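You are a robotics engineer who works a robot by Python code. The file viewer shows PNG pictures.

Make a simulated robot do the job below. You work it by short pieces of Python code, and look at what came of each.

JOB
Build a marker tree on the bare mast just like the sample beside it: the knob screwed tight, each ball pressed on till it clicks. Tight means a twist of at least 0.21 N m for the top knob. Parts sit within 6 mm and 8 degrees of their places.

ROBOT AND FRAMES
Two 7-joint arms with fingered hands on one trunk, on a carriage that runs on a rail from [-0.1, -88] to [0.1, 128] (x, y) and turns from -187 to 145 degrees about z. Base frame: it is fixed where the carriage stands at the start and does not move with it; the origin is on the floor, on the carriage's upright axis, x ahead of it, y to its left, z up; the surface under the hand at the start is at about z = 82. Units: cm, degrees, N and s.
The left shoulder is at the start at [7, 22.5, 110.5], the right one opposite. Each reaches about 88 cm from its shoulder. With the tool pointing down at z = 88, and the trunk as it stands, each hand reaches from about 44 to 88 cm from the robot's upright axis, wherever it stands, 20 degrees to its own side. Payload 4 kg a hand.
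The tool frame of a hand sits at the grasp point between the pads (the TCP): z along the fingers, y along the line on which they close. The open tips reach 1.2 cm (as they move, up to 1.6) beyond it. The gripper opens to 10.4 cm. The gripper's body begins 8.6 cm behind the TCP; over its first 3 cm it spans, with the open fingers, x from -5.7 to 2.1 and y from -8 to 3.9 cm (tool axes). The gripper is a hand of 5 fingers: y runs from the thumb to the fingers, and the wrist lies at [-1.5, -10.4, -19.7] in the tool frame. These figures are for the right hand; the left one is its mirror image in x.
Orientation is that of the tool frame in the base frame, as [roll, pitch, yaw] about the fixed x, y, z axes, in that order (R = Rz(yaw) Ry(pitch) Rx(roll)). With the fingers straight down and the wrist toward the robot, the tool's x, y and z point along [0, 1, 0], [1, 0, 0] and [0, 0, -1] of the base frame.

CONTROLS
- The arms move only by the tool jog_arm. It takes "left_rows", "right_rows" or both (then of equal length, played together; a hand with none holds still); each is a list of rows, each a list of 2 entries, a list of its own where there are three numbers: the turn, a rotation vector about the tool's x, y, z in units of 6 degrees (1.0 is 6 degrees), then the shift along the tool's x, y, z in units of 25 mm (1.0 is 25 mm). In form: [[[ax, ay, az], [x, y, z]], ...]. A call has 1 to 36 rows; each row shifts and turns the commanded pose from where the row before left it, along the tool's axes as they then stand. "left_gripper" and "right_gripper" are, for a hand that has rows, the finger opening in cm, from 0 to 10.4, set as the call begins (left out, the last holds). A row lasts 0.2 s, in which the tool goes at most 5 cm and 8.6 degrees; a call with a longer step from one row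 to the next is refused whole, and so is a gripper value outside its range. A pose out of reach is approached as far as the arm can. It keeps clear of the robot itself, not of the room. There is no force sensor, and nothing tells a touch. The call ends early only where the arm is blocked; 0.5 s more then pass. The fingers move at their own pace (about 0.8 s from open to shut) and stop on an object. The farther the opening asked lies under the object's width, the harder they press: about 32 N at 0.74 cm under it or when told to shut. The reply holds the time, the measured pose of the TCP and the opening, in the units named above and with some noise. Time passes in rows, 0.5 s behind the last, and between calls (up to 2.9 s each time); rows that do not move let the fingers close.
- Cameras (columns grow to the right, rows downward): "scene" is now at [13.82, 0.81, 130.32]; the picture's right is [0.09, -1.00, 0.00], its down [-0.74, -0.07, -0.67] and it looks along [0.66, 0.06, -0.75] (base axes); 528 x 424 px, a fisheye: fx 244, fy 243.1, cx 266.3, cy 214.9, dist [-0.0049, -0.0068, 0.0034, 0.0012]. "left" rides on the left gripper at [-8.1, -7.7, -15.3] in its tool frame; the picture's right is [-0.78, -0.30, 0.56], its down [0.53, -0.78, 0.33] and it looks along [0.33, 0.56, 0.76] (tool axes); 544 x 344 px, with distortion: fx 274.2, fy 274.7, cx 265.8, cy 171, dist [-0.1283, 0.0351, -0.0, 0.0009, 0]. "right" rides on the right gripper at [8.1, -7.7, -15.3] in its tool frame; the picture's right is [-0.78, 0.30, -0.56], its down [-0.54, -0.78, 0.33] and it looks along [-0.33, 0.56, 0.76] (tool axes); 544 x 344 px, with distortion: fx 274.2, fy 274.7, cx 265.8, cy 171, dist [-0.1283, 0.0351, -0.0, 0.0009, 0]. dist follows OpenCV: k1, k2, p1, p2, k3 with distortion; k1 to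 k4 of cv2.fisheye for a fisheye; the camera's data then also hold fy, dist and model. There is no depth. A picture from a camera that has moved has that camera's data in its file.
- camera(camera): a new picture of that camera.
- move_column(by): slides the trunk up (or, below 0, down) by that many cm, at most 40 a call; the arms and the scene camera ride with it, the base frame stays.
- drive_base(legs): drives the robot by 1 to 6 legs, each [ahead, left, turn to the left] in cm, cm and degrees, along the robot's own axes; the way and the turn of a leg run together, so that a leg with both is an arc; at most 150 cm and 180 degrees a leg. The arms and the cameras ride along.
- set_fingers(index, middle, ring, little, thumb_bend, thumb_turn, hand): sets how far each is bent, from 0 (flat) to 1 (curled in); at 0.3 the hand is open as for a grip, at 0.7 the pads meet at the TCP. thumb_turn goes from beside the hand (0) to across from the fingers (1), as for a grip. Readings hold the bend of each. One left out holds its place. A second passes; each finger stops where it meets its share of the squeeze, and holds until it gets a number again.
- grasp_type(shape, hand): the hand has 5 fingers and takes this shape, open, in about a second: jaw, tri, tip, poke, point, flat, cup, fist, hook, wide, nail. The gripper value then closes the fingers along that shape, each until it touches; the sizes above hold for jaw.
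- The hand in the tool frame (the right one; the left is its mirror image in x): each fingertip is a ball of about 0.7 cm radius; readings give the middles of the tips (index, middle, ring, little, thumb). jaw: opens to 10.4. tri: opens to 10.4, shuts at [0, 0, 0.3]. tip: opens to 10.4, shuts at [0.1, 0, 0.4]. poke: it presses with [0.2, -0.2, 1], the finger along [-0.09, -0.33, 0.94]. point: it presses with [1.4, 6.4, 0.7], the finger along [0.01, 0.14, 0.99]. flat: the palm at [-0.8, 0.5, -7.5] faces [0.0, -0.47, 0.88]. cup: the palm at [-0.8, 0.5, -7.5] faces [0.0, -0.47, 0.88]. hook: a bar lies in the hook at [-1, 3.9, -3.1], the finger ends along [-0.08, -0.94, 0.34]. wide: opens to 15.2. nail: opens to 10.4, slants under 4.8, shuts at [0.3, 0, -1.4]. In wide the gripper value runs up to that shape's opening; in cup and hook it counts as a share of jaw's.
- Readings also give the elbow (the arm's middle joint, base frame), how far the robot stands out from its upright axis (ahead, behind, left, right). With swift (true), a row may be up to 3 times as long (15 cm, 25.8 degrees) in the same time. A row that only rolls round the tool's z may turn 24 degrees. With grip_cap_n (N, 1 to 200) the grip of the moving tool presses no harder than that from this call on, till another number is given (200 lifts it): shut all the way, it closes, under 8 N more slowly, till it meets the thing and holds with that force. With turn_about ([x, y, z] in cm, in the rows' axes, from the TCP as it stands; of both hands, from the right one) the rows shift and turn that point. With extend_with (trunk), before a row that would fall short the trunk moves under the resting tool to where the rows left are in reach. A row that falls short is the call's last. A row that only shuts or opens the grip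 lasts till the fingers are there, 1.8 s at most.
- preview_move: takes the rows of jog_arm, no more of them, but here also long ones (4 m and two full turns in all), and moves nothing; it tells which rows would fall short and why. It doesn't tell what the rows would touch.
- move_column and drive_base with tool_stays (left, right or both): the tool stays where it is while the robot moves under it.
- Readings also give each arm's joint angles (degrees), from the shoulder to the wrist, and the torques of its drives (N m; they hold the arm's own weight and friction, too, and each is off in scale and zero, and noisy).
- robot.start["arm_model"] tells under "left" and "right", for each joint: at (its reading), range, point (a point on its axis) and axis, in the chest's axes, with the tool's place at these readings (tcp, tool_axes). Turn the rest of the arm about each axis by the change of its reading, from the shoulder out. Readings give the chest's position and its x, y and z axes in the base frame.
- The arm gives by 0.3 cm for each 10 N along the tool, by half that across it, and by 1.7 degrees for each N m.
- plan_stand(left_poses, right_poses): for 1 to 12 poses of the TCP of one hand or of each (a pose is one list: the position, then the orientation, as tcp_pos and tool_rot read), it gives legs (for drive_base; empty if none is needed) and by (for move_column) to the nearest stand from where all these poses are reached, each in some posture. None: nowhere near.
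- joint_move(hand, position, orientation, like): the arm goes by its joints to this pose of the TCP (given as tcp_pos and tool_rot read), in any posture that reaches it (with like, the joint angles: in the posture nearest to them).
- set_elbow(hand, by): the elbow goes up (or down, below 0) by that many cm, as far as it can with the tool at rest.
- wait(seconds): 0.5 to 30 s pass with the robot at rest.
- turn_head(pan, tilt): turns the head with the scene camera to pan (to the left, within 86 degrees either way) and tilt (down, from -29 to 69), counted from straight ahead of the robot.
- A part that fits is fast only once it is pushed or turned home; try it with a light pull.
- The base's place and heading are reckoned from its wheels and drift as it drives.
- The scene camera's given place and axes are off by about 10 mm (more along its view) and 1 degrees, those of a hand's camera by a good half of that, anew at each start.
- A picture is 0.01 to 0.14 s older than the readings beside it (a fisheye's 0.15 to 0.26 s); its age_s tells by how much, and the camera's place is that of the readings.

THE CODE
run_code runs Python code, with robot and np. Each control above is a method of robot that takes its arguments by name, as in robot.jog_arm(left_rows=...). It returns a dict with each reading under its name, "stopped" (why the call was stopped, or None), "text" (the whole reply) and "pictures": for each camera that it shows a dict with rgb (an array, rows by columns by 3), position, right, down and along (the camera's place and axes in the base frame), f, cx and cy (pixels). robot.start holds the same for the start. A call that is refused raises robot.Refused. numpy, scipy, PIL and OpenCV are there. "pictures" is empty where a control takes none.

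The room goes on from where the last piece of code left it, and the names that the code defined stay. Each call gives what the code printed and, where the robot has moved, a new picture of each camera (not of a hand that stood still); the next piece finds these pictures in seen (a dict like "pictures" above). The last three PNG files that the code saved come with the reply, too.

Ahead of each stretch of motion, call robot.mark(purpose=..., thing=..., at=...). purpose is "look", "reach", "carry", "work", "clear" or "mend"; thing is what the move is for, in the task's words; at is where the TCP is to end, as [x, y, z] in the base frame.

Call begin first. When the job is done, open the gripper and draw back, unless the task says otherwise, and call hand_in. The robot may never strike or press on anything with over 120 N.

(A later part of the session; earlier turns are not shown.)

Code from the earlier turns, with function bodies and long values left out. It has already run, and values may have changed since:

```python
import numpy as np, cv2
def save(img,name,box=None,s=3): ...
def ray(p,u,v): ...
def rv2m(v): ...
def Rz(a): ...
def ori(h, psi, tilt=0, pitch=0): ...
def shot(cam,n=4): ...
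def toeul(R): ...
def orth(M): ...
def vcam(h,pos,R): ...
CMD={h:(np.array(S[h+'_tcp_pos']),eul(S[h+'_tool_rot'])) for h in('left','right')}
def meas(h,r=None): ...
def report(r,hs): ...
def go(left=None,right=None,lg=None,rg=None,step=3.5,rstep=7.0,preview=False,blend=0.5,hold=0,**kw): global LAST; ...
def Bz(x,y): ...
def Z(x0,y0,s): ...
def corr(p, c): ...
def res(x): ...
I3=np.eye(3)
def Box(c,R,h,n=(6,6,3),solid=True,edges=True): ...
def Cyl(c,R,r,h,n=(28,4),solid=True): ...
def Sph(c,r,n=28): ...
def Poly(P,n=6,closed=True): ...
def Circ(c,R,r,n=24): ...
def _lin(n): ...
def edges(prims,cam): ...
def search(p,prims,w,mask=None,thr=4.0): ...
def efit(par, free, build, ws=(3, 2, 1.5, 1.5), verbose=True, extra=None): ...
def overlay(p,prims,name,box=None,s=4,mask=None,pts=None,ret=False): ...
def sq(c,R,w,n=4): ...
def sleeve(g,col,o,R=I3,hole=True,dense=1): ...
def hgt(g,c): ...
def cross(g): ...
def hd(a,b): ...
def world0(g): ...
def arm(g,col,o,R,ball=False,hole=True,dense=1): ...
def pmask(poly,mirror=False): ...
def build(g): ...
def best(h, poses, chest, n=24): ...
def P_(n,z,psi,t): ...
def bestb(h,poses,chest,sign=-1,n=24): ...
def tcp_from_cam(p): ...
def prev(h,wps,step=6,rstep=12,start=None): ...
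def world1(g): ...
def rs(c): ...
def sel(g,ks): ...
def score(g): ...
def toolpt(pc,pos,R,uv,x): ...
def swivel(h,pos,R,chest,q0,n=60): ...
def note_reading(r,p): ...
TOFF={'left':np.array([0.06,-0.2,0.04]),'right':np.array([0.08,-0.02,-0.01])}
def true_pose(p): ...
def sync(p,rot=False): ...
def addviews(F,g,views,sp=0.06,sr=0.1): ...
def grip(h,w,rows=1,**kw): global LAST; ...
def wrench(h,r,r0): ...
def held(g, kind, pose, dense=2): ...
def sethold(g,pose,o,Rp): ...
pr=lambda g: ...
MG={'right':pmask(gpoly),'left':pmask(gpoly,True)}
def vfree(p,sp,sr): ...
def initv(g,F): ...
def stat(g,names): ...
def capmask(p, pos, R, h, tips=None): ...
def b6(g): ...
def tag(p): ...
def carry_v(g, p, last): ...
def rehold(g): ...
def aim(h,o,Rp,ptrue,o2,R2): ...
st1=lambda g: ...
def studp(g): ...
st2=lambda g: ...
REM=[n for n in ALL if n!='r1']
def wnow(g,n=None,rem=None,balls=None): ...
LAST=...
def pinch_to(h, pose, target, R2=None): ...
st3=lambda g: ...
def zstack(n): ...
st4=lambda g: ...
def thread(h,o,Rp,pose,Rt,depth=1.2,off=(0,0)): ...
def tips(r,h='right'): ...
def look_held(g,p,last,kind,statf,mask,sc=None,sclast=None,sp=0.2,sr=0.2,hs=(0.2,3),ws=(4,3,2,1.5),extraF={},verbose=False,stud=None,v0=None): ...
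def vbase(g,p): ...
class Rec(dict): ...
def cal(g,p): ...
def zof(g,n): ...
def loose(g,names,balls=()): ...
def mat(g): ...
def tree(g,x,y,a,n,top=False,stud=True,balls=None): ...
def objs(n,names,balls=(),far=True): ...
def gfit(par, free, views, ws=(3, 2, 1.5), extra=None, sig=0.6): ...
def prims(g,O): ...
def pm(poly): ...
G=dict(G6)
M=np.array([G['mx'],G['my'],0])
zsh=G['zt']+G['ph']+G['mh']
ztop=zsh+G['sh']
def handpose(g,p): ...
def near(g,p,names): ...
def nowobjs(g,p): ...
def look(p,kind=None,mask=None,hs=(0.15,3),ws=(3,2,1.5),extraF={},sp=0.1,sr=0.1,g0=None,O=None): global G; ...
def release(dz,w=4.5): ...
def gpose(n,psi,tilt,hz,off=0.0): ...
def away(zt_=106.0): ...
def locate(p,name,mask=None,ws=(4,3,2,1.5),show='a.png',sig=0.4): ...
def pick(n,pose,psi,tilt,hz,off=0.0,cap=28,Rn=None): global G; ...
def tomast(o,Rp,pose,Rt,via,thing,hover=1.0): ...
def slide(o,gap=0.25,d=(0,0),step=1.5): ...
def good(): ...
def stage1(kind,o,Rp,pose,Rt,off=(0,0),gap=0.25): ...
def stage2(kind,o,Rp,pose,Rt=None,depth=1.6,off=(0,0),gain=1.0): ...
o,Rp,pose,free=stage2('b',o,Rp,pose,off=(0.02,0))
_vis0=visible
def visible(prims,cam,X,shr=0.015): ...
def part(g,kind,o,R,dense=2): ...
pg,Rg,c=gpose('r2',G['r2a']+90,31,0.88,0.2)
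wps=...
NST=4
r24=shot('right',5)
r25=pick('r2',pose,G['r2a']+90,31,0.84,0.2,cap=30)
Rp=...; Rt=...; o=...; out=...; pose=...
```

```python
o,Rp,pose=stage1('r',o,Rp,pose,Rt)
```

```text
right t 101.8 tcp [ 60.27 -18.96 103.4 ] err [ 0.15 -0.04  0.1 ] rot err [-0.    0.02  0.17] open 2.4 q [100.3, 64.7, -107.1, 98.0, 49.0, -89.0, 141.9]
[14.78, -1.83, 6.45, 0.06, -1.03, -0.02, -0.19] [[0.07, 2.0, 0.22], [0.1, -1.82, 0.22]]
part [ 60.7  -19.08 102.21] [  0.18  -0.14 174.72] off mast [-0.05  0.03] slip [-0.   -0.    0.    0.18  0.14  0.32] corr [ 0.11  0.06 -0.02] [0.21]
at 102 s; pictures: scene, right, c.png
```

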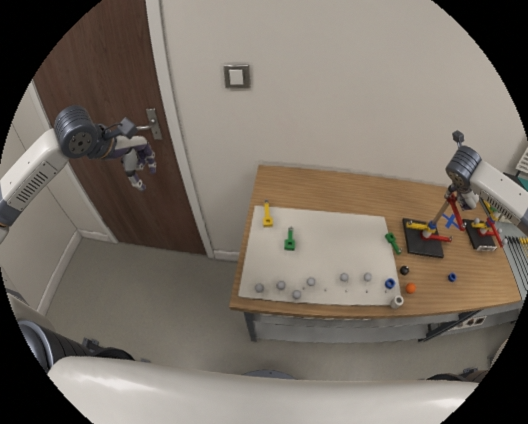

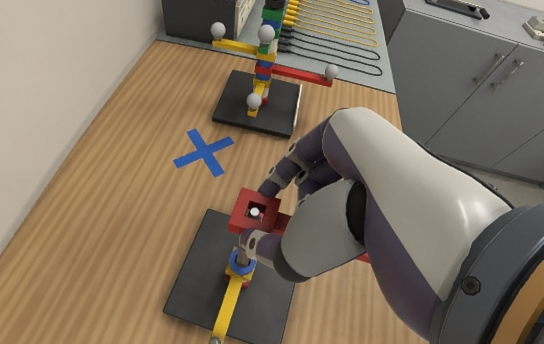

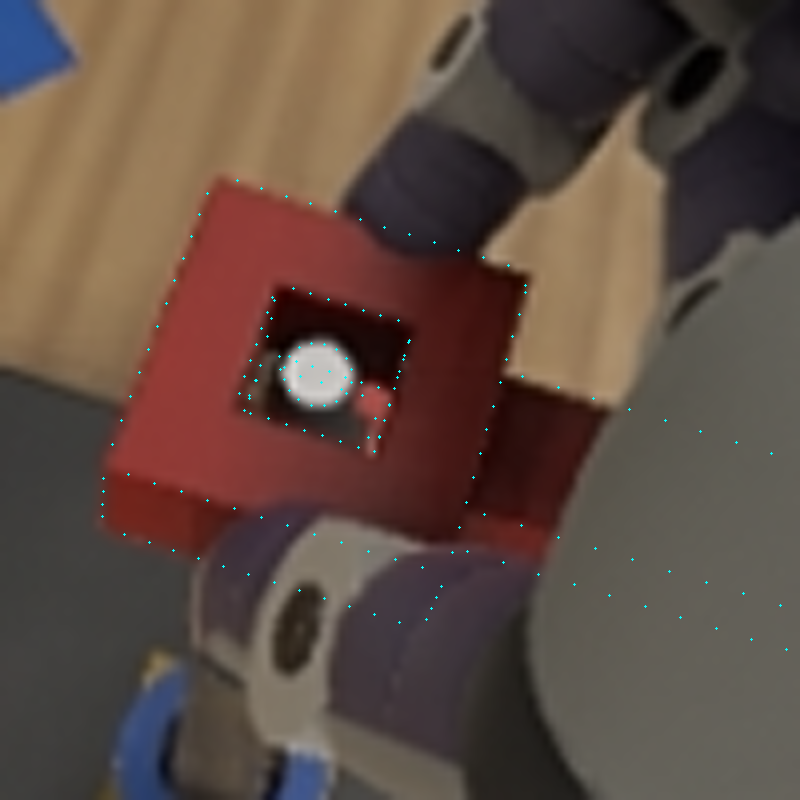

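```python
o,Rp,pose,free=stage2('r',o,Rp,pose,depth=1.4,gain=0.9)
if free:
    r=slide(o,step=1.3)
    r27=shot('right',5); o,Rp,pose,out=look(r27,'r',hs=(0.15,5),ws=(4,3,2,1.5)); print(zstack(NST))
    overlay(out[0],out[1],'a.png',(150,60,400,344),4,MG['right'])
```

```text
right t 103.1 tcp [ 60.27 -18.82 101.6 ] err [ 0.1   0.13 -0.06] rot err [-0.    0.02  0.17] open 2.4 q [98.3, 64.5, -107.4, 97.6, 47.9, -87.6, 143.2]
[15.26, -2.01, 6.33, 0.15, -0.91, -0.13, -0.24] [[0.07, 2.0, 0.22], [0.07, -1.73, 0.16]]
part [ 60.72 -19.11 100.54] [ -0.61  -0.5  174.81] off mast [-0.03  0.  ] slip [ 0.01 -0.02  0.03 -0.75 -0.37  0.07] corr [ 0.13  0.07 -0.17] [0.2]
free
right t 105.3 tcp [ 60.18 -18.87  92.15] err [ 0.01  0.08 -0.08] rot err [-0.09  0.03  0.22] open 2.4 q [87.1, 61.4, -109.5, 93.2, 41.9, -79.6, 151.7]
[15.35, -1.2, 6.12, 1.03, -0.6, 0.19, -0.25] [[0.07, 2.0, 0.22], [0.07, -1.73, 0.16]]
part [ 60.73 -19.14  91.12] [  0.31  -0.85 172.88] off mast [-0.02 -0.03] slip [-0.03  0.04 -0.03  0.85 -0.4  -1.88] corr [ 0.2   0.02 -0.1 ] [0.23]
90.86145446941619
at 105 s; pictures: scene, right, c.png, a.png
```

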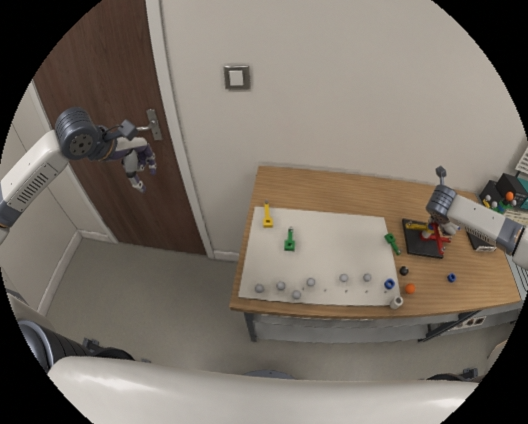

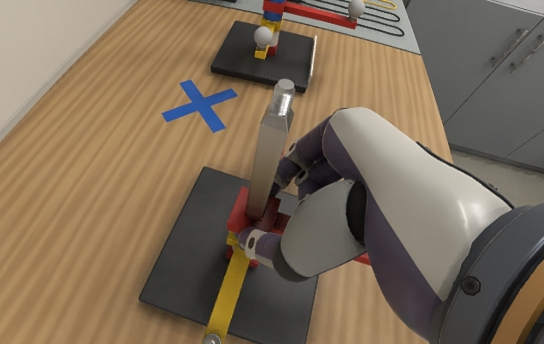

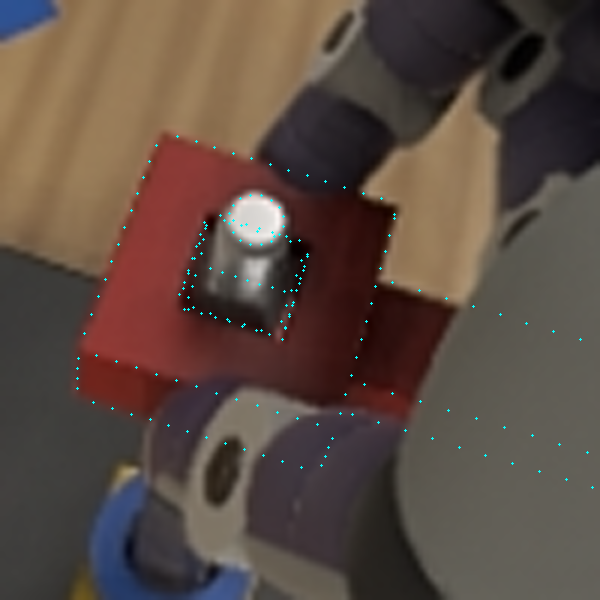

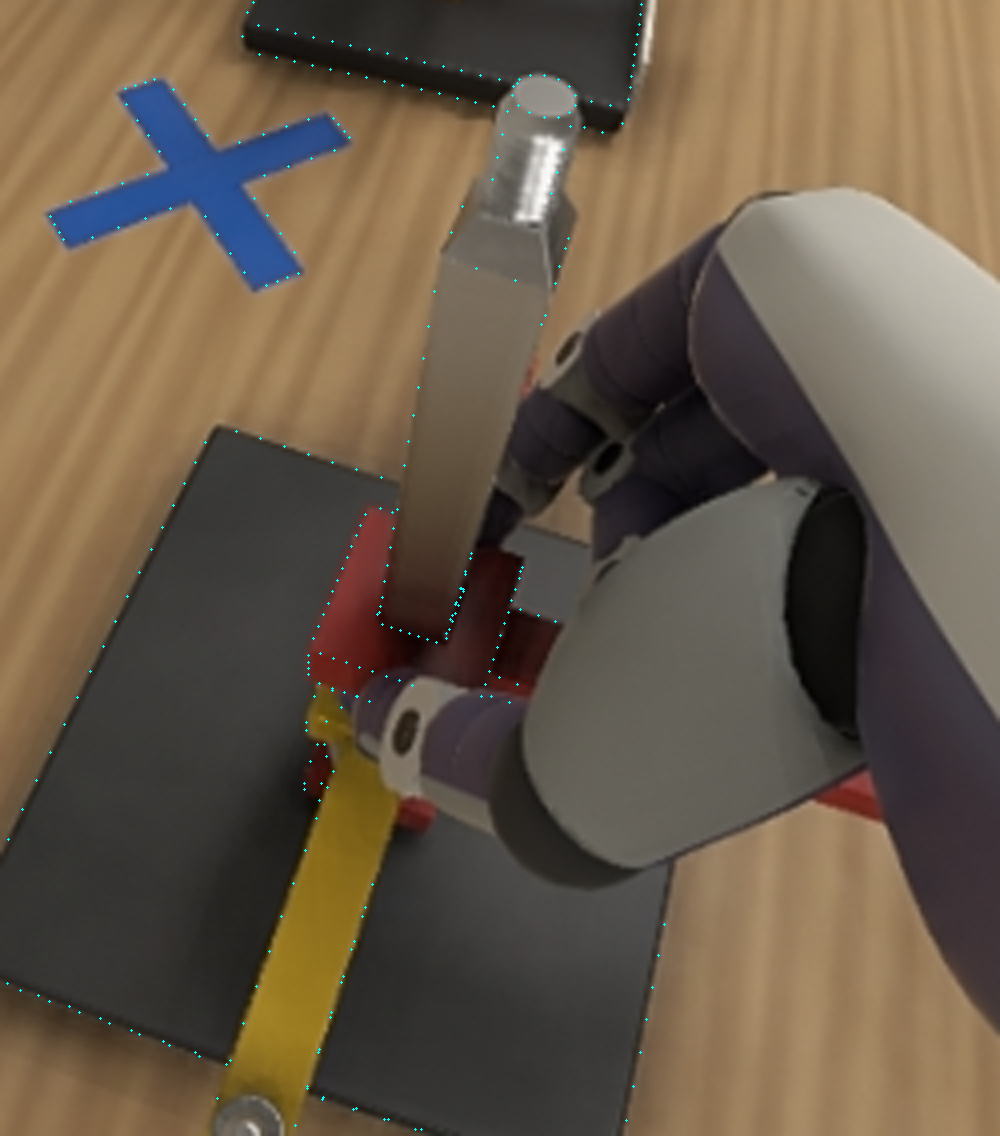

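```python
r=release(0.2); NST=5
pg,Rg,c=gpose('b3',-8,26,0.85)
robot.mark(purpose='reach',thing='blue sleeve',at=pg.tolist())
p0,R0_=CMD['right']
wps=[(p0+[-1.5,0.15,3],R0_,2.0),(np.array([54.5,-20,99.]),ori('right',-88,28),3.5),(pg+[1.5,1,9],ori('right',-22,26),4.0),(pg+[0,0,2.4],Rg,2.5)]
prev('right',wps+[(pg,Rg)],4,8)
r=go(right=wps)
r28=shot('right',5); sc17=shot('scene',4); pose=locate(r28,'b3')
overlay(cal(G,sc17),prims(G,objs(NST,REM)),'b.png',(380,180,500,290),7)
```

```text
right t 106.3 tcp [ 60.36 -18.81  91.99] err [ 0.19  0.14 -0.04] rot err [-0.    0.02  0.17] open 4.73 q [86.8, 61.1, -109.4, 92.9, 41.9, -79.3, 151.8]
16 every row is in reach
right fingertips at the last pose, as now bent (base frame): [[48.0, -27.8, 83.2], [44.1, -30.4, 87.9], [43.4, -32.2, 87.8], [43.2, -33.6, 87.9], [41.8, -26.9, 83.4]]
right t 110.2 tcp [ 44.92 -27.54  85.85] err [ 0.22  0.09 -0.19] rot err [-0.07  0.19  0.19] open 4.67 q [89.7, 90.5, -125.6, 77.3, 156.1, -31.0, -43.7]
corr [0.   0.24 0.11] [0.33]
b3 moved [-0.09  0.01]
at 110 s; pictures: scene, right, a.png, b.png
```

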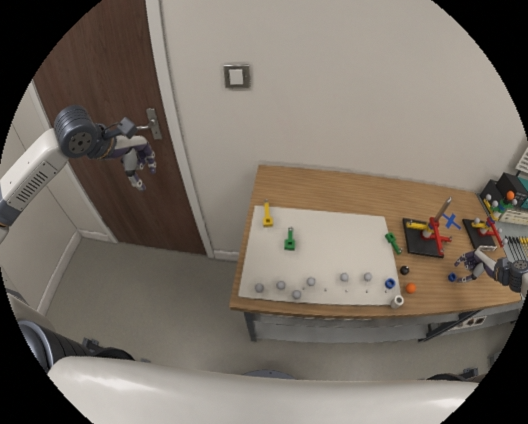

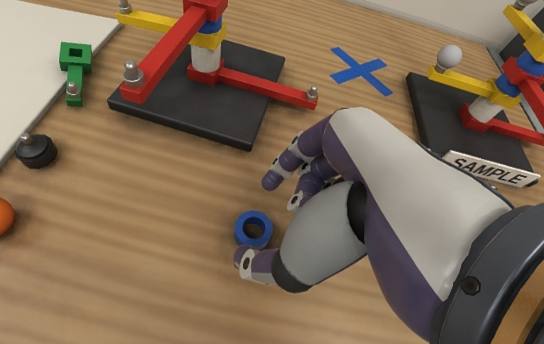

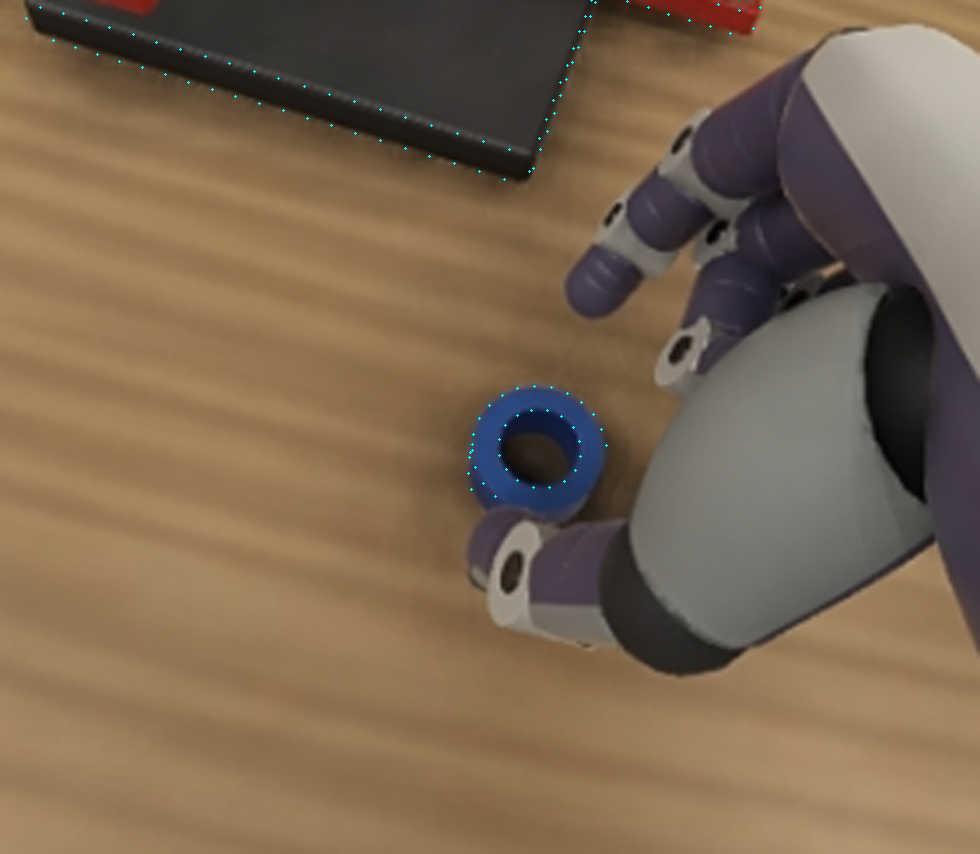

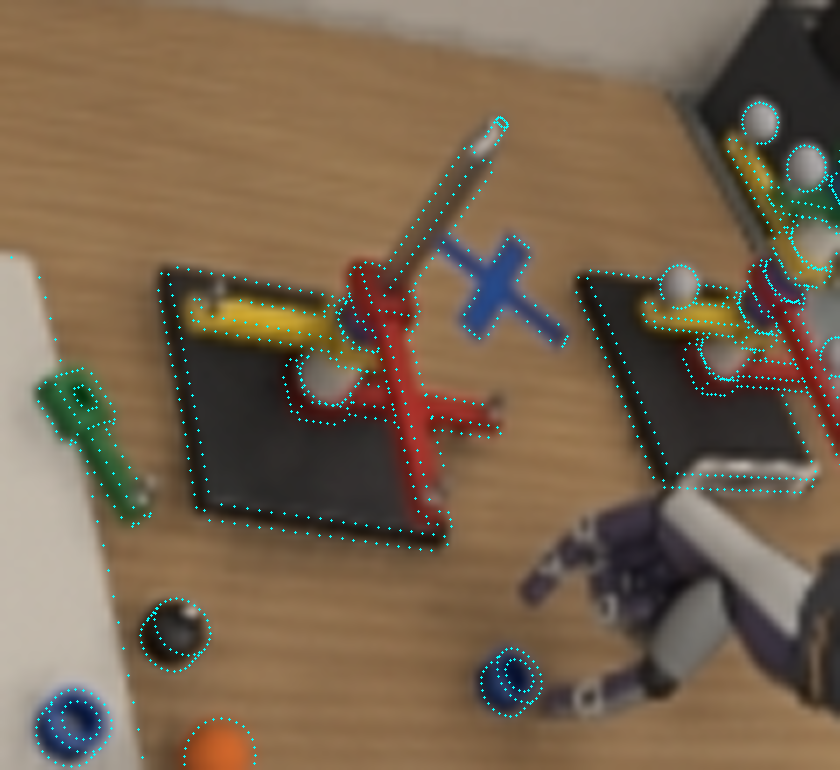

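```python
r29=pick('b3',pose,-8,26,0.9,cap=14)
o,Rp,pose,out=look(r29,'b',hs=(0.2,1.5),ws=(4,3,2,1.5)); print('centre in tool',G['_ho']+G['_hR']@[0,0,0.88])
overlay(out[0],out[1],'a.png',(215,165,315,265),6,MG['right'])
def good(): return 1.7<LAST['right_opening']<3.2 and G['_med'][0]<0.42
if good():
    r=tomast(o,Rp,pose,I3,lambda tp,tR:[(np.array([49,-26,100.]),tR,4.0),(tp+[-1.2,-0.6,1.3],tR,3.5)],'blue sleeve')
    r30=shot('right',5); o,Rp,pose,out=look(r30,'b',hs=(0.1,3),ws=(4,3,2,1.5))
    if good() and np.linalg.norm(o[:2]-M[:2])<0.6: o,Rp,pose=stage1('b',o,Rp,pose,Rz(toeul(Rp)[2]))
```

```text
right t 111.2 tcp [ 44.62 -27.4   83.84] err [0.11 0.23 0.  ] rot err [-0.28  0.33  0.22] open 4.67 q [83.6, 88.3, -124.2, 75.4, 165.1, -29.5, -51.4]
tips [[0.01, 2.97, 0.36], [-0.01, -3.0, 0.2]] [7.15, 1.96, 5.73, -0.44, 0.46, 0.23, -0.19]
right t 113.0 tcp [ 44.64 -27.4   83.88] err [0.13 0.23 0.04] rot err [-0.28  0.33  0.22] open 2.16 q [83.7, 88.3, -124.2, 75.4, 165.0, -29.5, -51.3]
[[0.11, 1.29, 0.36], [-0.02, -2.4, 0.25]]
part [ 44.68 -27.22  82.52] [ 0.6  -0.37  0.07] off mast [-16.07  -8.11] slip [-0.19  0.01  0.07  0.54 -0.16  0.  ] corr [ 0.14  0.18 -0.05] [0.39]
centre in tool [0.02 0.   0.43]
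right t 115.6 tcp [ 60.84 -19.43 105.5 ] err [ 0.25  0.08 -0.16] rot err [-0.24  0.23  0.18] open 1.11 q [93.2, 75.9, -93.1, 75.2, 110.4, -50.9, 9.0]
part [ 61.06 -19.19 104.2 ] [-0.5  -1.84  0.03] off mast [ 0.31 -0.08] slip [ 0.15 -0.05  0.1  -0.61 -2.04  0.  ] corr [-0.01 -0.03 -0.11] [0.18]
at 116 s; pictures: scene, right, a.png
```

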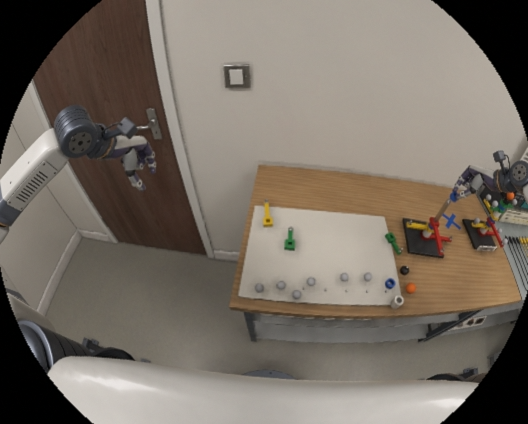

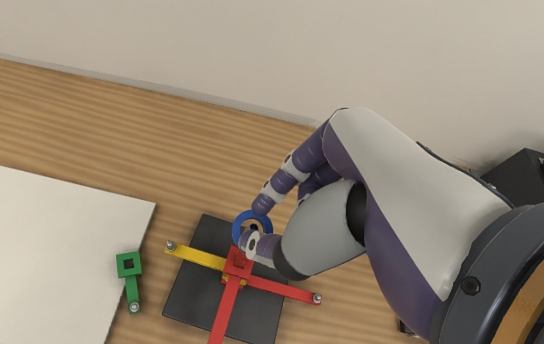

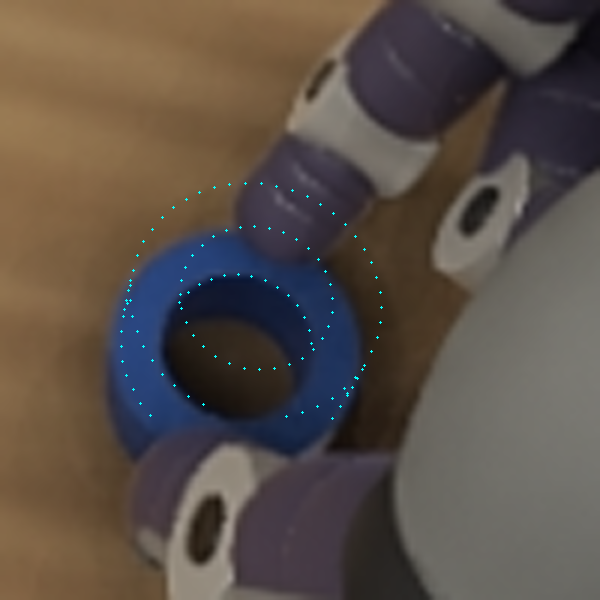

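```python
print(tips(LAST),LAST['right_bend'])
sc18=shot('scene',6)
gam=lambda im:(255*(im/255.)**0.7).astype(np.uint8)
save(np.hstack([gam(r29['rgb'][170:280,215:305]),gam(r30['rgb'][170:280,215:305])]),'a.png',None,8)
save(gam(sc18['rgb']),'b.png',(435,165,495,225),14)
```

```text
[[0.14, 0.68, 0.22], [0.02, -1.96, 0.32]] [0.7, 1.0, 1.0, 1.0, 0.62, 1.0]
at 116 s; pictures: a.png, b.png
```

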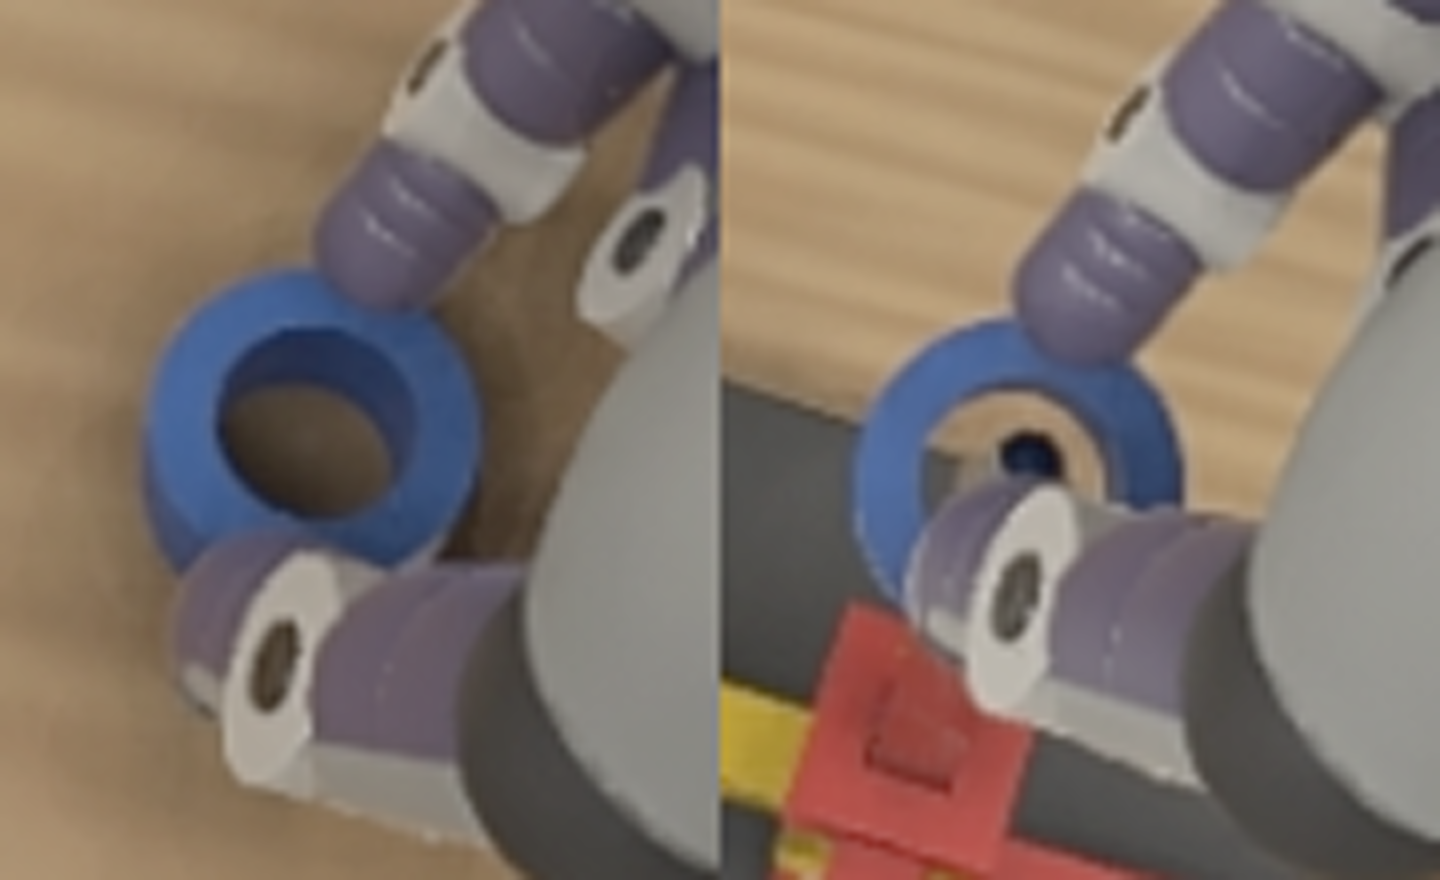

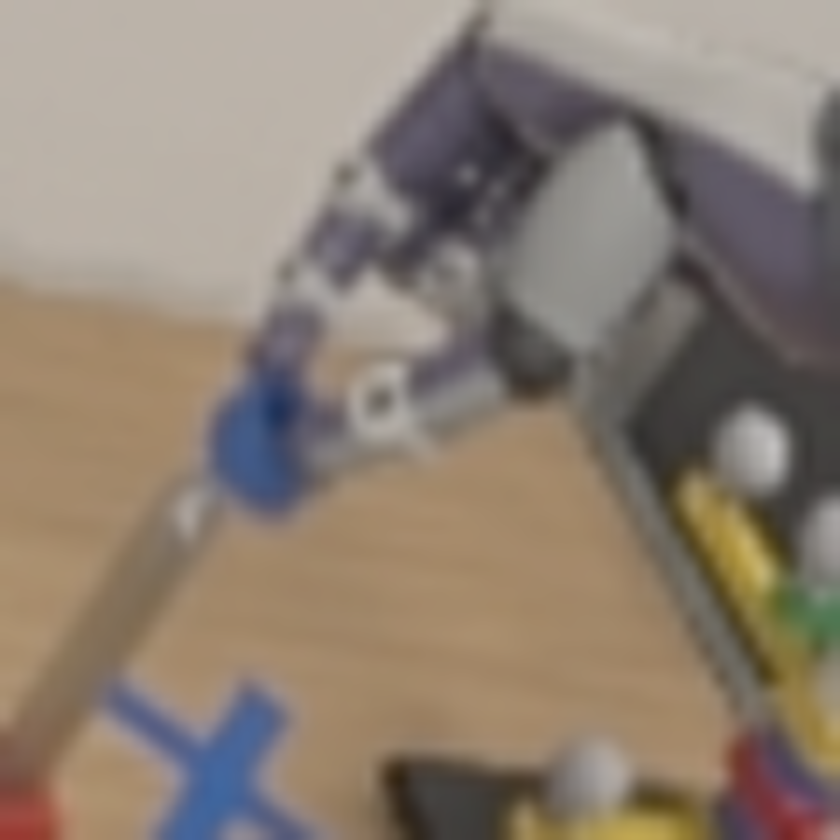

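```python
r31=tag(shot('right',5)); print(np.abs(r31['rgb'][190:260,225:285].astype(int)-r30['rgb'][190:260,225:285]).mean())
Zz=Z(215-90,170,8)
mk=pmask([(237,246),(240,234),(246,229),(256,229),(262,233),(282,234),(282,214),(287,190),(272,204),(266,215),(260,217),(253,213),(250,204),(256,190),(272,150),(300,128),(335,102),(375,104),(560,215),(560,350),(425,350),(365,268),(300,292),(275,290),(240,278)])
pose=handpose(G,r30); pc=cal(G,r30); oo,dd=ray(pc,*Zz(1017,482))
print(pc['position'],dd,np.degrees(np.arccos(-dd[2])))
# size of the top rim gives its distance
a=ray(pc,*Zz(853,490))[1]; b=ray(pc,*Zz(1183,490))[1]; dist=G['so']/np.tan(np.arccos(a@b)/2); print(dist,oo+dd*dist)
ax=-dd; Rp=rv2m(np.cross([0,0,1],ax)/np.linalg.norm(np.cross([0,0,1],ax))*np.arccos(ax[2])); o=oo+dd*(dist+1.4)
sethold(G,pose,o,Rp)
o,Rp,pose,out=look(r31,'b',mask=mk,hs=(0.3,6),ws=(2.5,2,1.5,1.2))
print('top',o+Rp@[0,0,1.41],'axis',Rp[:,2],'ztop',ztop)
for t in tips(LAST): print('tip in sleeve',Rp.T@(pose[0]+pose[1]@np.array(t)-o))
tp_=[Sph(pose[0]+pose[1]@np.array(t),0.7) for t in tips(LAST)]
overlay(out[0],part(G,'b',o,Rp)+tp_+studp(G),'a.png',(215,180,295,270),9); overlay(cal(G,sc18),out[1]+tp_,'b.png',(435,165,495,225),14)
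```

```text
1.3147619047619048
[ 53.11 -17.81 122.95] [ 0.35 -0.06 -0.93] 20.97551347183277
19.760976818831903 [ 60.08 -19.02 104.49]
part [ 60.41 -19.01 103.42] [  0.08 -18.7    0.64] off mast [-0.33  0.1 ] slip [-0.07  0.06  0.27  3.86  1.96  0.  ] corr [-0.02 -0.01 -0.1 ] [0.17]
top [ 59.96 -19.02 104.75] axis [-0.32 -0.    0.95] ztop 103.33959709339608
tip in sleeve [ 1.69 -0.2   1.34]
tip in sleeve [-0.83  0.14  2.07]
at 116 s; pictures: a.png, b.png
```

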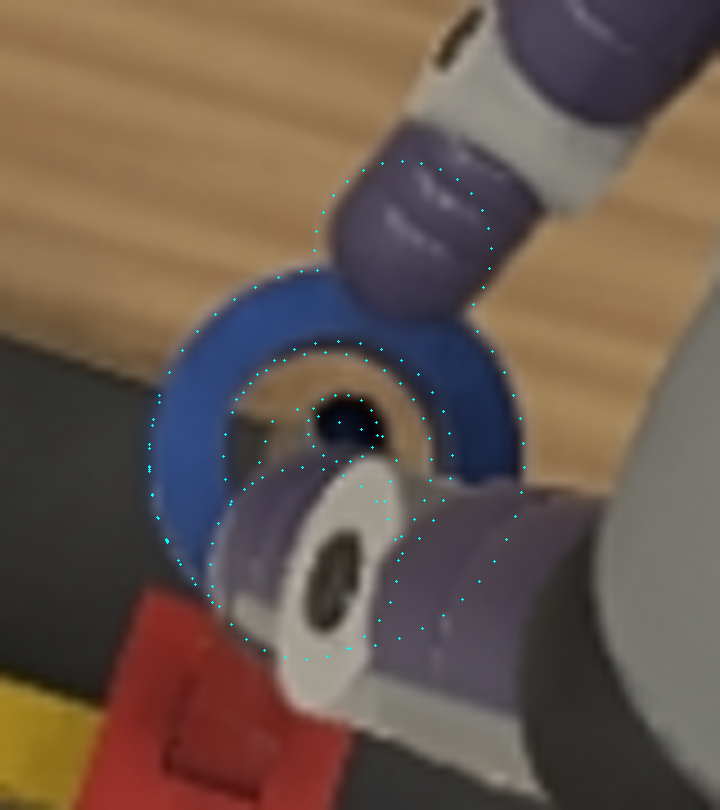

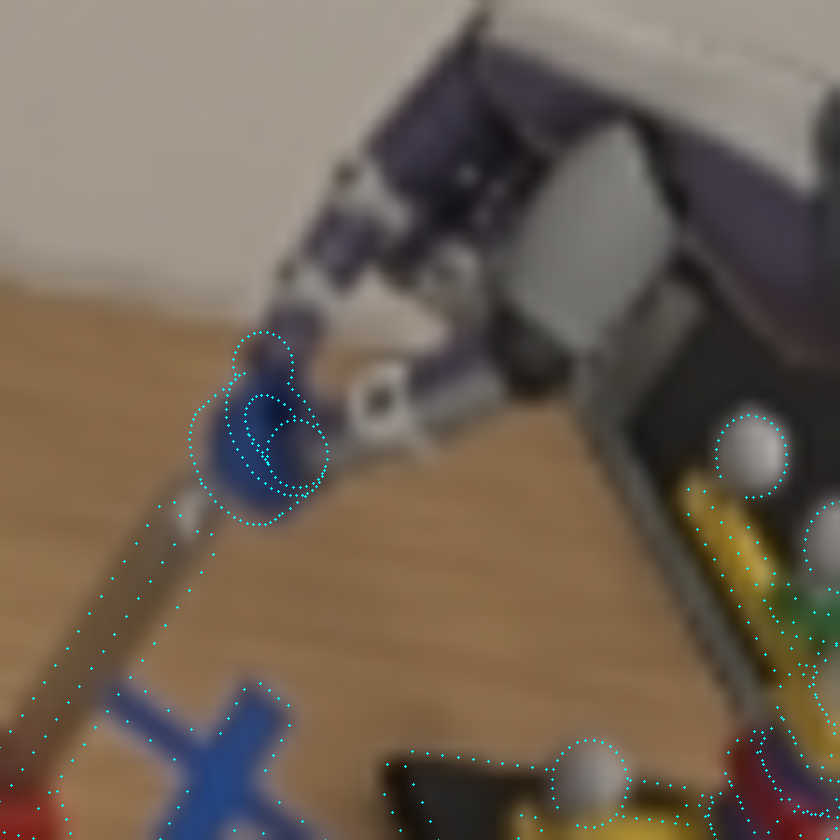

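```python
o1=o+Rp[:,2]*0.15
t1=aim('right',o1,Rp,pose[0],M+[0.1,0,ztop-0.45],rv2m([0,np.radians(5),0])@Rp)
t2=aim('right',o1,Rp,pose[0],M+[0,0,ztop-1.05],Rz(toeul(Rp)[2]))
robot.mark(purpose='mend',thing='blue sleeve',at=t2[0].tolist())
r=go(right=[(*t1,0.5),(*t2,0.4)],rstep=5,blend=0); print(tips(r),r['right_joint torques'])
r32=shot('right',5); sc19=shot('scene',5)
o,Rp,pose,out=look(r32,'b',mask=mk,hs=(0.2,5),ws=(3,2,1.5,1.2))
overlay(out[0],part(G,'b',o,Rp)+studp(G),'a.png',(215,180,295,270),9); overlay(cal(G,sc19),out[1],'b.png',(435,165,495,225),14)
```

```text
right t 117.2 tcp [ 61.71 -19.31 104.08] err [ 0.18  0.29 -0.06] rot err [-0.41  0.3   0.16] open 1.11 q [96.5, 61.8, -97.6, 55.4, 111.2, -70.4, 9.5]
[[0.14, 0.68, 0.22], [0.02, -1.96, 0.32]] [16.01, -1.54, 5.48, 0.26, 0.39, 0.54, -0.26]
part [ 60.62 -19.1  102.17] [-1.69  0.89  0.58] off mast [-0.13  0.01] slip [ 0.01 -0.04 -0.09 -1.38  0.88  0.  ] corr [-0.06  0.04  0.08] [0.22]
at 117 s; pictures: scene, right, a.png, b.png
```

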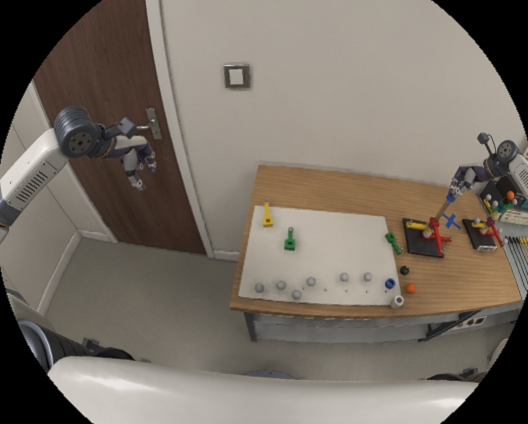

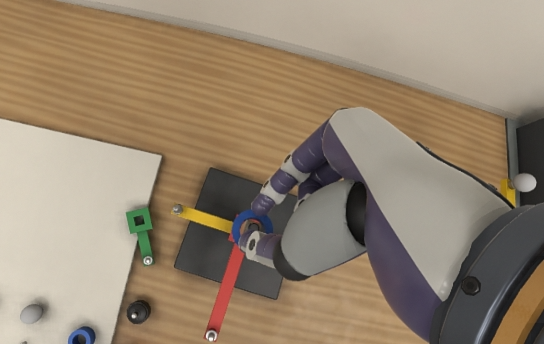

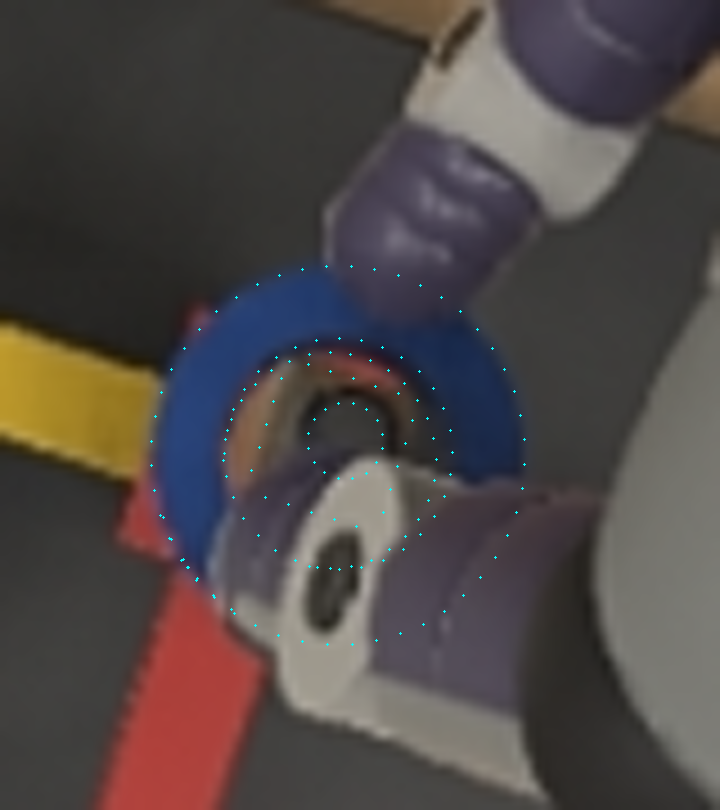

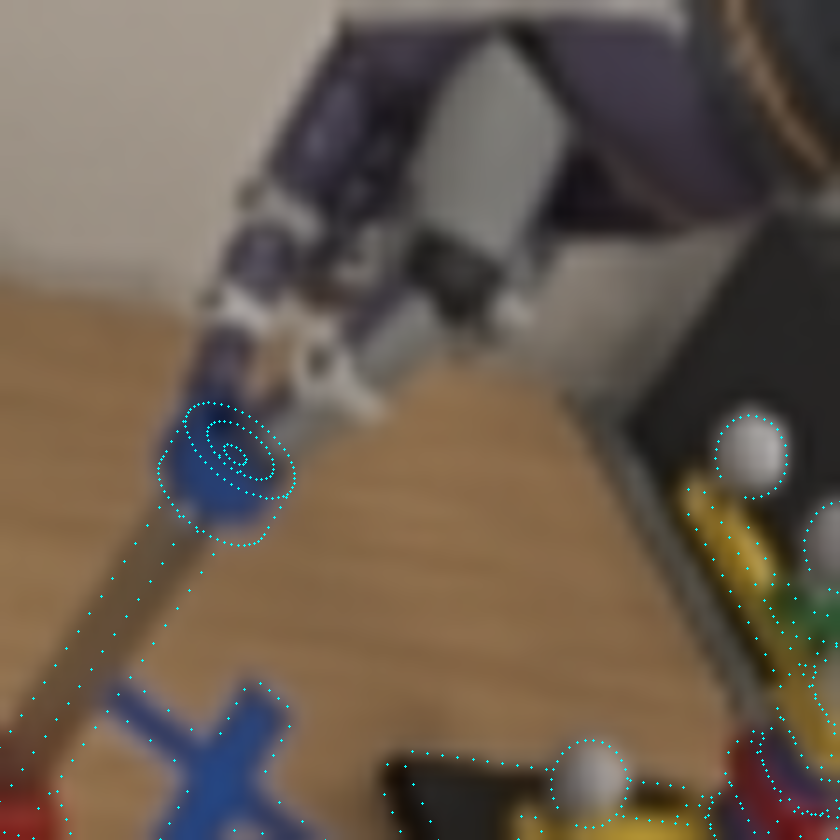

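```python
p0,R0_=CMD['right']
r=go(right=[(p0+[0.15,0,-0.35],R0_,0.3)],blend=0)
r=grip('right',4.6,rows=3)
r33=shot('right',5); sc20=shot('scene',5)
P6=prims(G,objs(6,REM))
overlay(cal(G,r33),P6,'a.png',(150,150,330,344),5); overlay(cal(G,sc20),P6,'b.png',(400,170,490,260),10)
```

```text
right t 118.2 tcp [ 61.98 -19.28 103.66] err [ 0.3   0.32 -0.13] rot err [-0.34  0.18  0.02] open 1.1 q [95.9, 61.5, -97.5, 54.9, 111.3, -69.9, 9.2]
right t 119.7 tcp [ 61.96 -19.26 103.66] err [ 0.28  0.34 -0.13] rot err [-0.44  0.21  0.12] open 4.61 q [95.9, 61.5, -97.5, 54.9, 111.3, -69.9, 9.2]
[[-0.02, 2.96, 0.37], [0.12, -3.08, 0.28]]
at 120 s; pictures: scene, right, a.png, b.png
```

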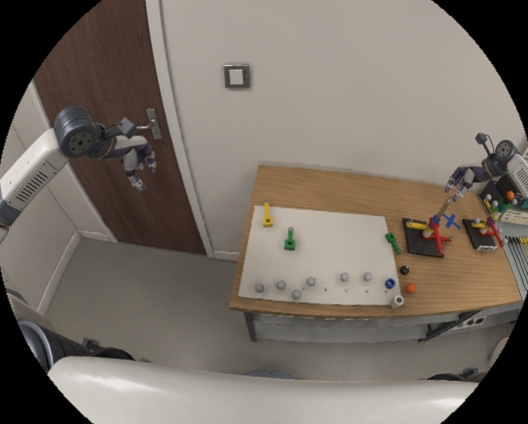

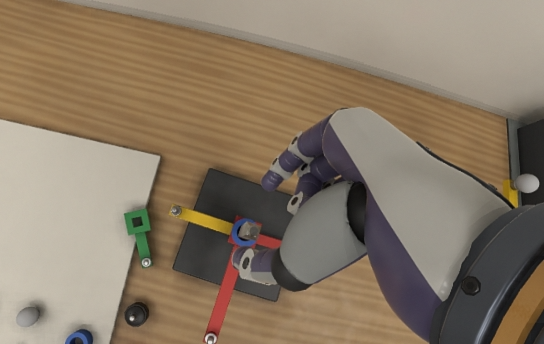

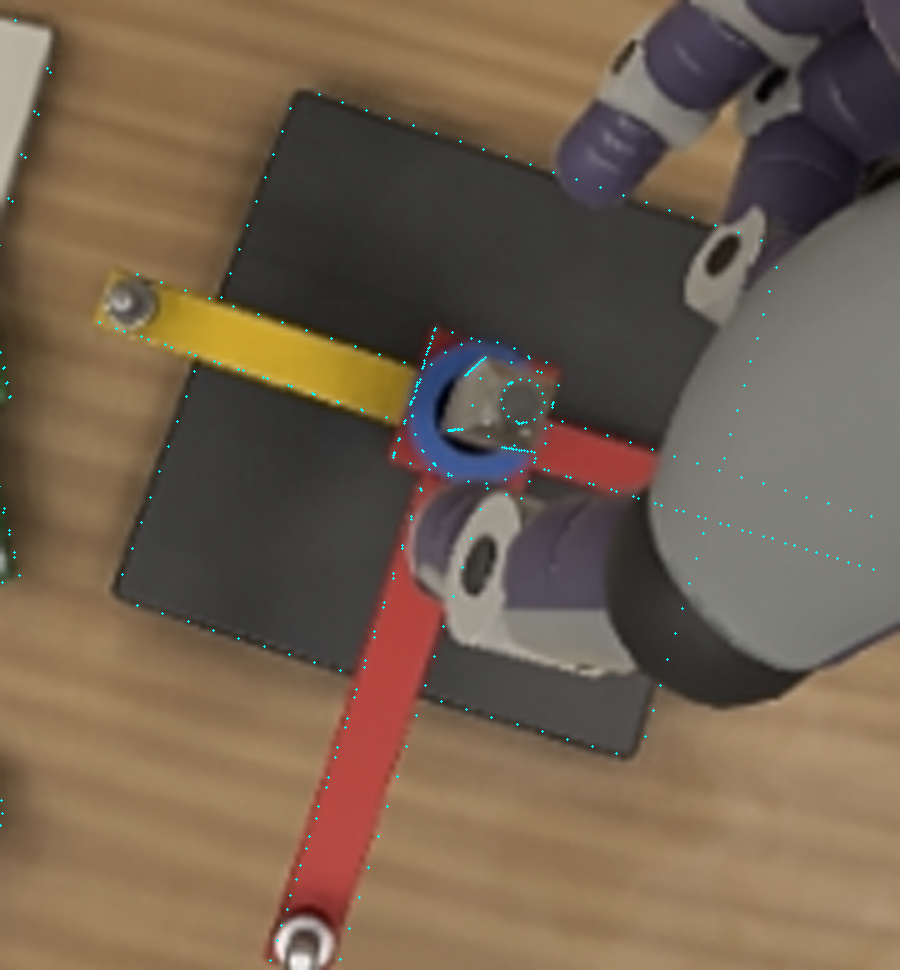

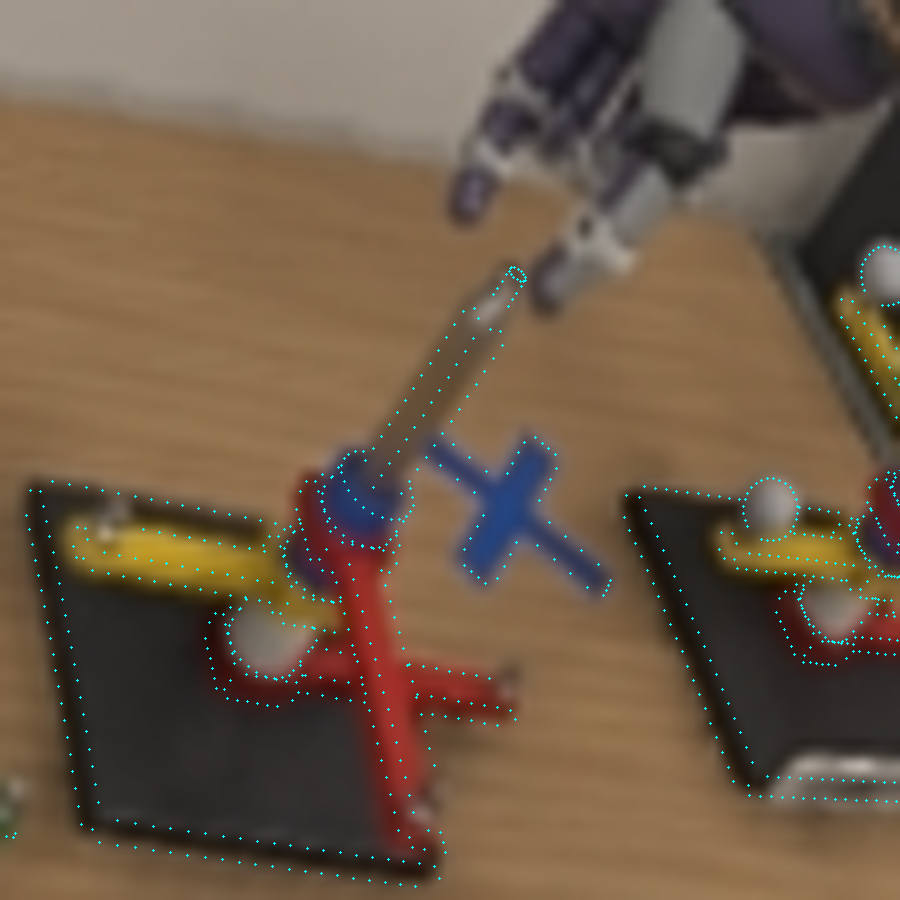

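```python
NST=6
pg,Rg,c=gpose('y2',G['y2a']-90,26,0.82,0.1)
robot.mark(purpose='reach',thing='yellow arm',at=pg.tolist())
p0,R0_=CMD['right']
wps=[(p0+[0,0,3.2],R0_,2.0),(np.array([61,-10,107.5]),ori('right',-20,26,5),4.2),(pg+[0,-4,8],Rg,4.4),(pg+[0,0,2.4],Rg,2.5)]
prev('right',wps+[(pg,Rg),(pg+[0,0,4],Rg),(M+[0,9,107],ori('right',-92,28)),(M+[0,0,106],ori('right',-96,30)),(M+[0,0,94],ori('right',-96,30))],8,15)
r=go(right=wps)
r34=shot('right',5); pose=locate(r34,'y2')
```

```text
28 every row is in reach
right fingertips at the last pose, as now bent (base frame): [[60.8, -21.9, 93.5], [57.8, -18.2, 97.6], [56.0, -17.7, 97.5], [54.7, -17.5, 97.5], [61.4, -15.9, 93.6]]
right t 123.8 tcp [61.46 35.78 86.16] err [-0.23  0.25 -0.29] rot err [-0.32  0.25 -0.07] open 4.62 q [68.2, -10.9, -93.2, 56.8, 33.5, -102.6, 158.4]
corr [0.19 0.02 0.1 ] [0.22]
y2 moved [ 0.01 -0.06 -0.15]
at 124 s; pictures: scene, right, a.png
```

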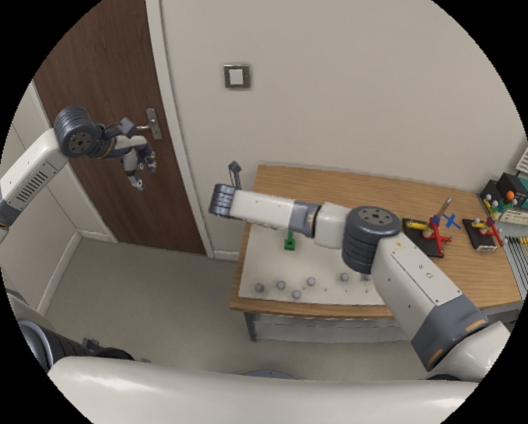

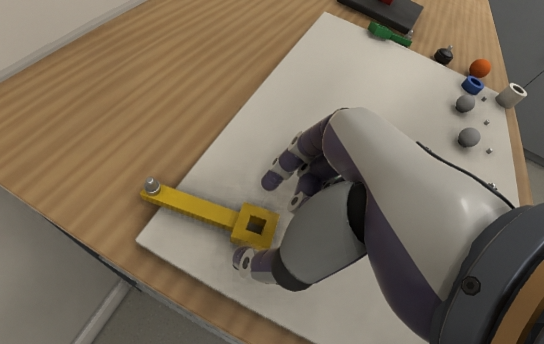

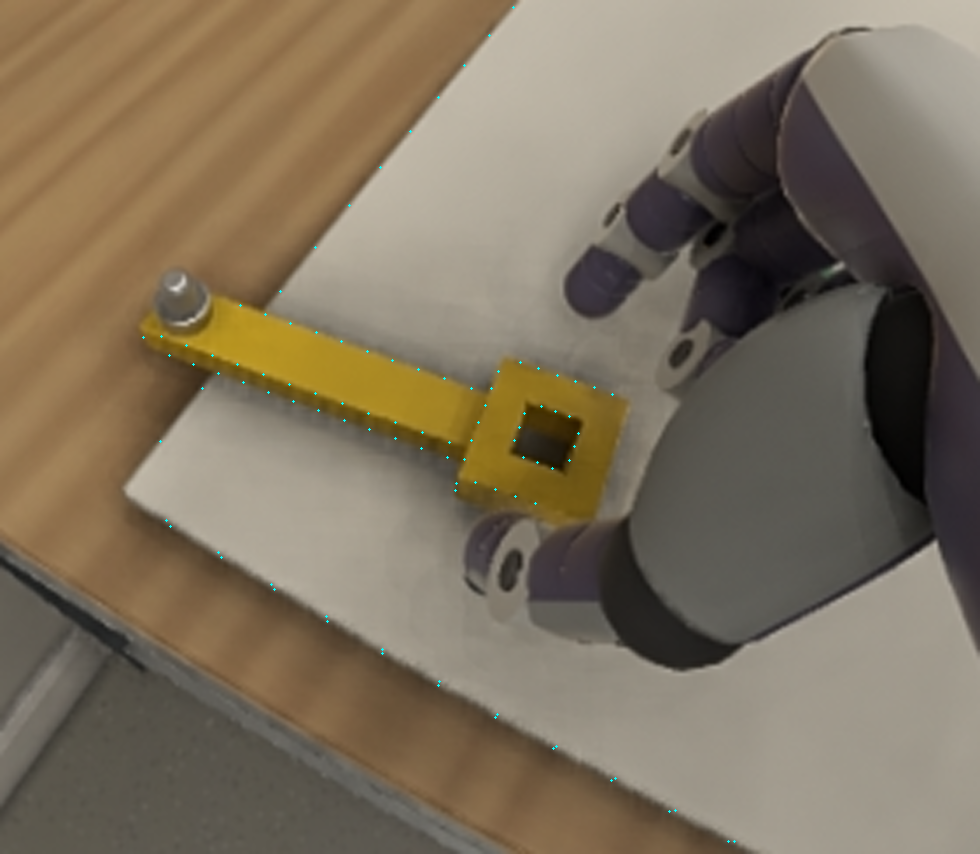

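```python
TOFF['right']=np.zeros(3)
def resync(p):
    pos,R=tcp_from_cam(p); p2,R2=meas('right'); CMD['right']=((pos+p2)/2,orth(R+R2))
resync(r34)
PCR=np.array([0.0,-0.12,0.33])
r35=pick('y2',pose,G['y2a']-90,26,0.8,0.05,cap=26)
o,Rp,pose,out=look(r35,'y',hs=(0.25,2.5),ws=(6,4,3,2,1.5)); print('centre in tool',G['_ho']+G['_hR']@[0,0,0.8])
overlay(out[0],out[1],'a.png',(120,150,330,290),5,MG['right'])
def level(Rp,tol=3.5): return np.degrees(np.arccos(Rp[2,2]))<tol
if good() and level(Rp):
    Rt=Rz(G['ma'])
    r=tomast(o,Rp,pose,Rt,lambda tp,tR:[(tp+[0,9,1.2],Rz(3)@tR,4.2),(tp+[0,0.6,1.3],tR,3.2)],'yellow arm')
    r36=shot('right',5); o,Rp,pose,out=look(r36,'y',hs=(0.15,5),ws=(6,4,3,2,1.5))
    overlay(out[0],out[1],'b.png',(120,150,330,290),5,MG['right'])
```

```text
right t 124.7 tcp [61.52 35.67 84.15] err [-0.    0.12  0.12] rot err [-0.07  0.17  0.2 ] open 4.62 q [66.3, -11.0, -93.8, 55.2, 32.2, -100.2, 159.0]
tips [[-0.02, 2.96, 0.37], [0.12, -3.08, 0.28]] [18.49, -3.18, 4.41, 1.96, -0.8, -0.2, -0.24]
right t 126.1 tcp [61.54 35.53 84.08] err [ 0.02 -0.02  0.05] rot err [-0.07  0.17  0.2 ] open 2.31 q [66.3, -11.0, -93.8, 55.2, 32.2, -100.2, 159.0]
[[-0.03, 1.79, 0.43], [0.03, -2.15, 0.36]]
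part [61.92 35.55 82.96] [-0.57  0.06 10.39] off mast [ 1.17 54.66] slip [-0.02  0.09 -0.03 -0.39  0.05  0.98] corr [ 0.21 -0.08  0.05] [0.23]
centre in tool [ 0.04 -0.08  0.28]
right t 130.2 tcp [ 60.6  -19.05 105.24] err [ 0.27  0.02 -0.18] rot err [ 0.01 -0.07 -0.05] open 2.13 q [82.8, 64.3, -79.8, 95.6, 43.7, -97.8, 132.0]
part [ 60.86 -19.14 104.28] [ 0.54  2.31 -6.55] off mast [ 0.12 -0.03] slip [-0.04  0.01  0.02  0.57  2.41 -0.71] corr [-0.03 -0.09 -0.04] [0.2]
at 130 s; pictures: scene, right, a.png, b.png
```

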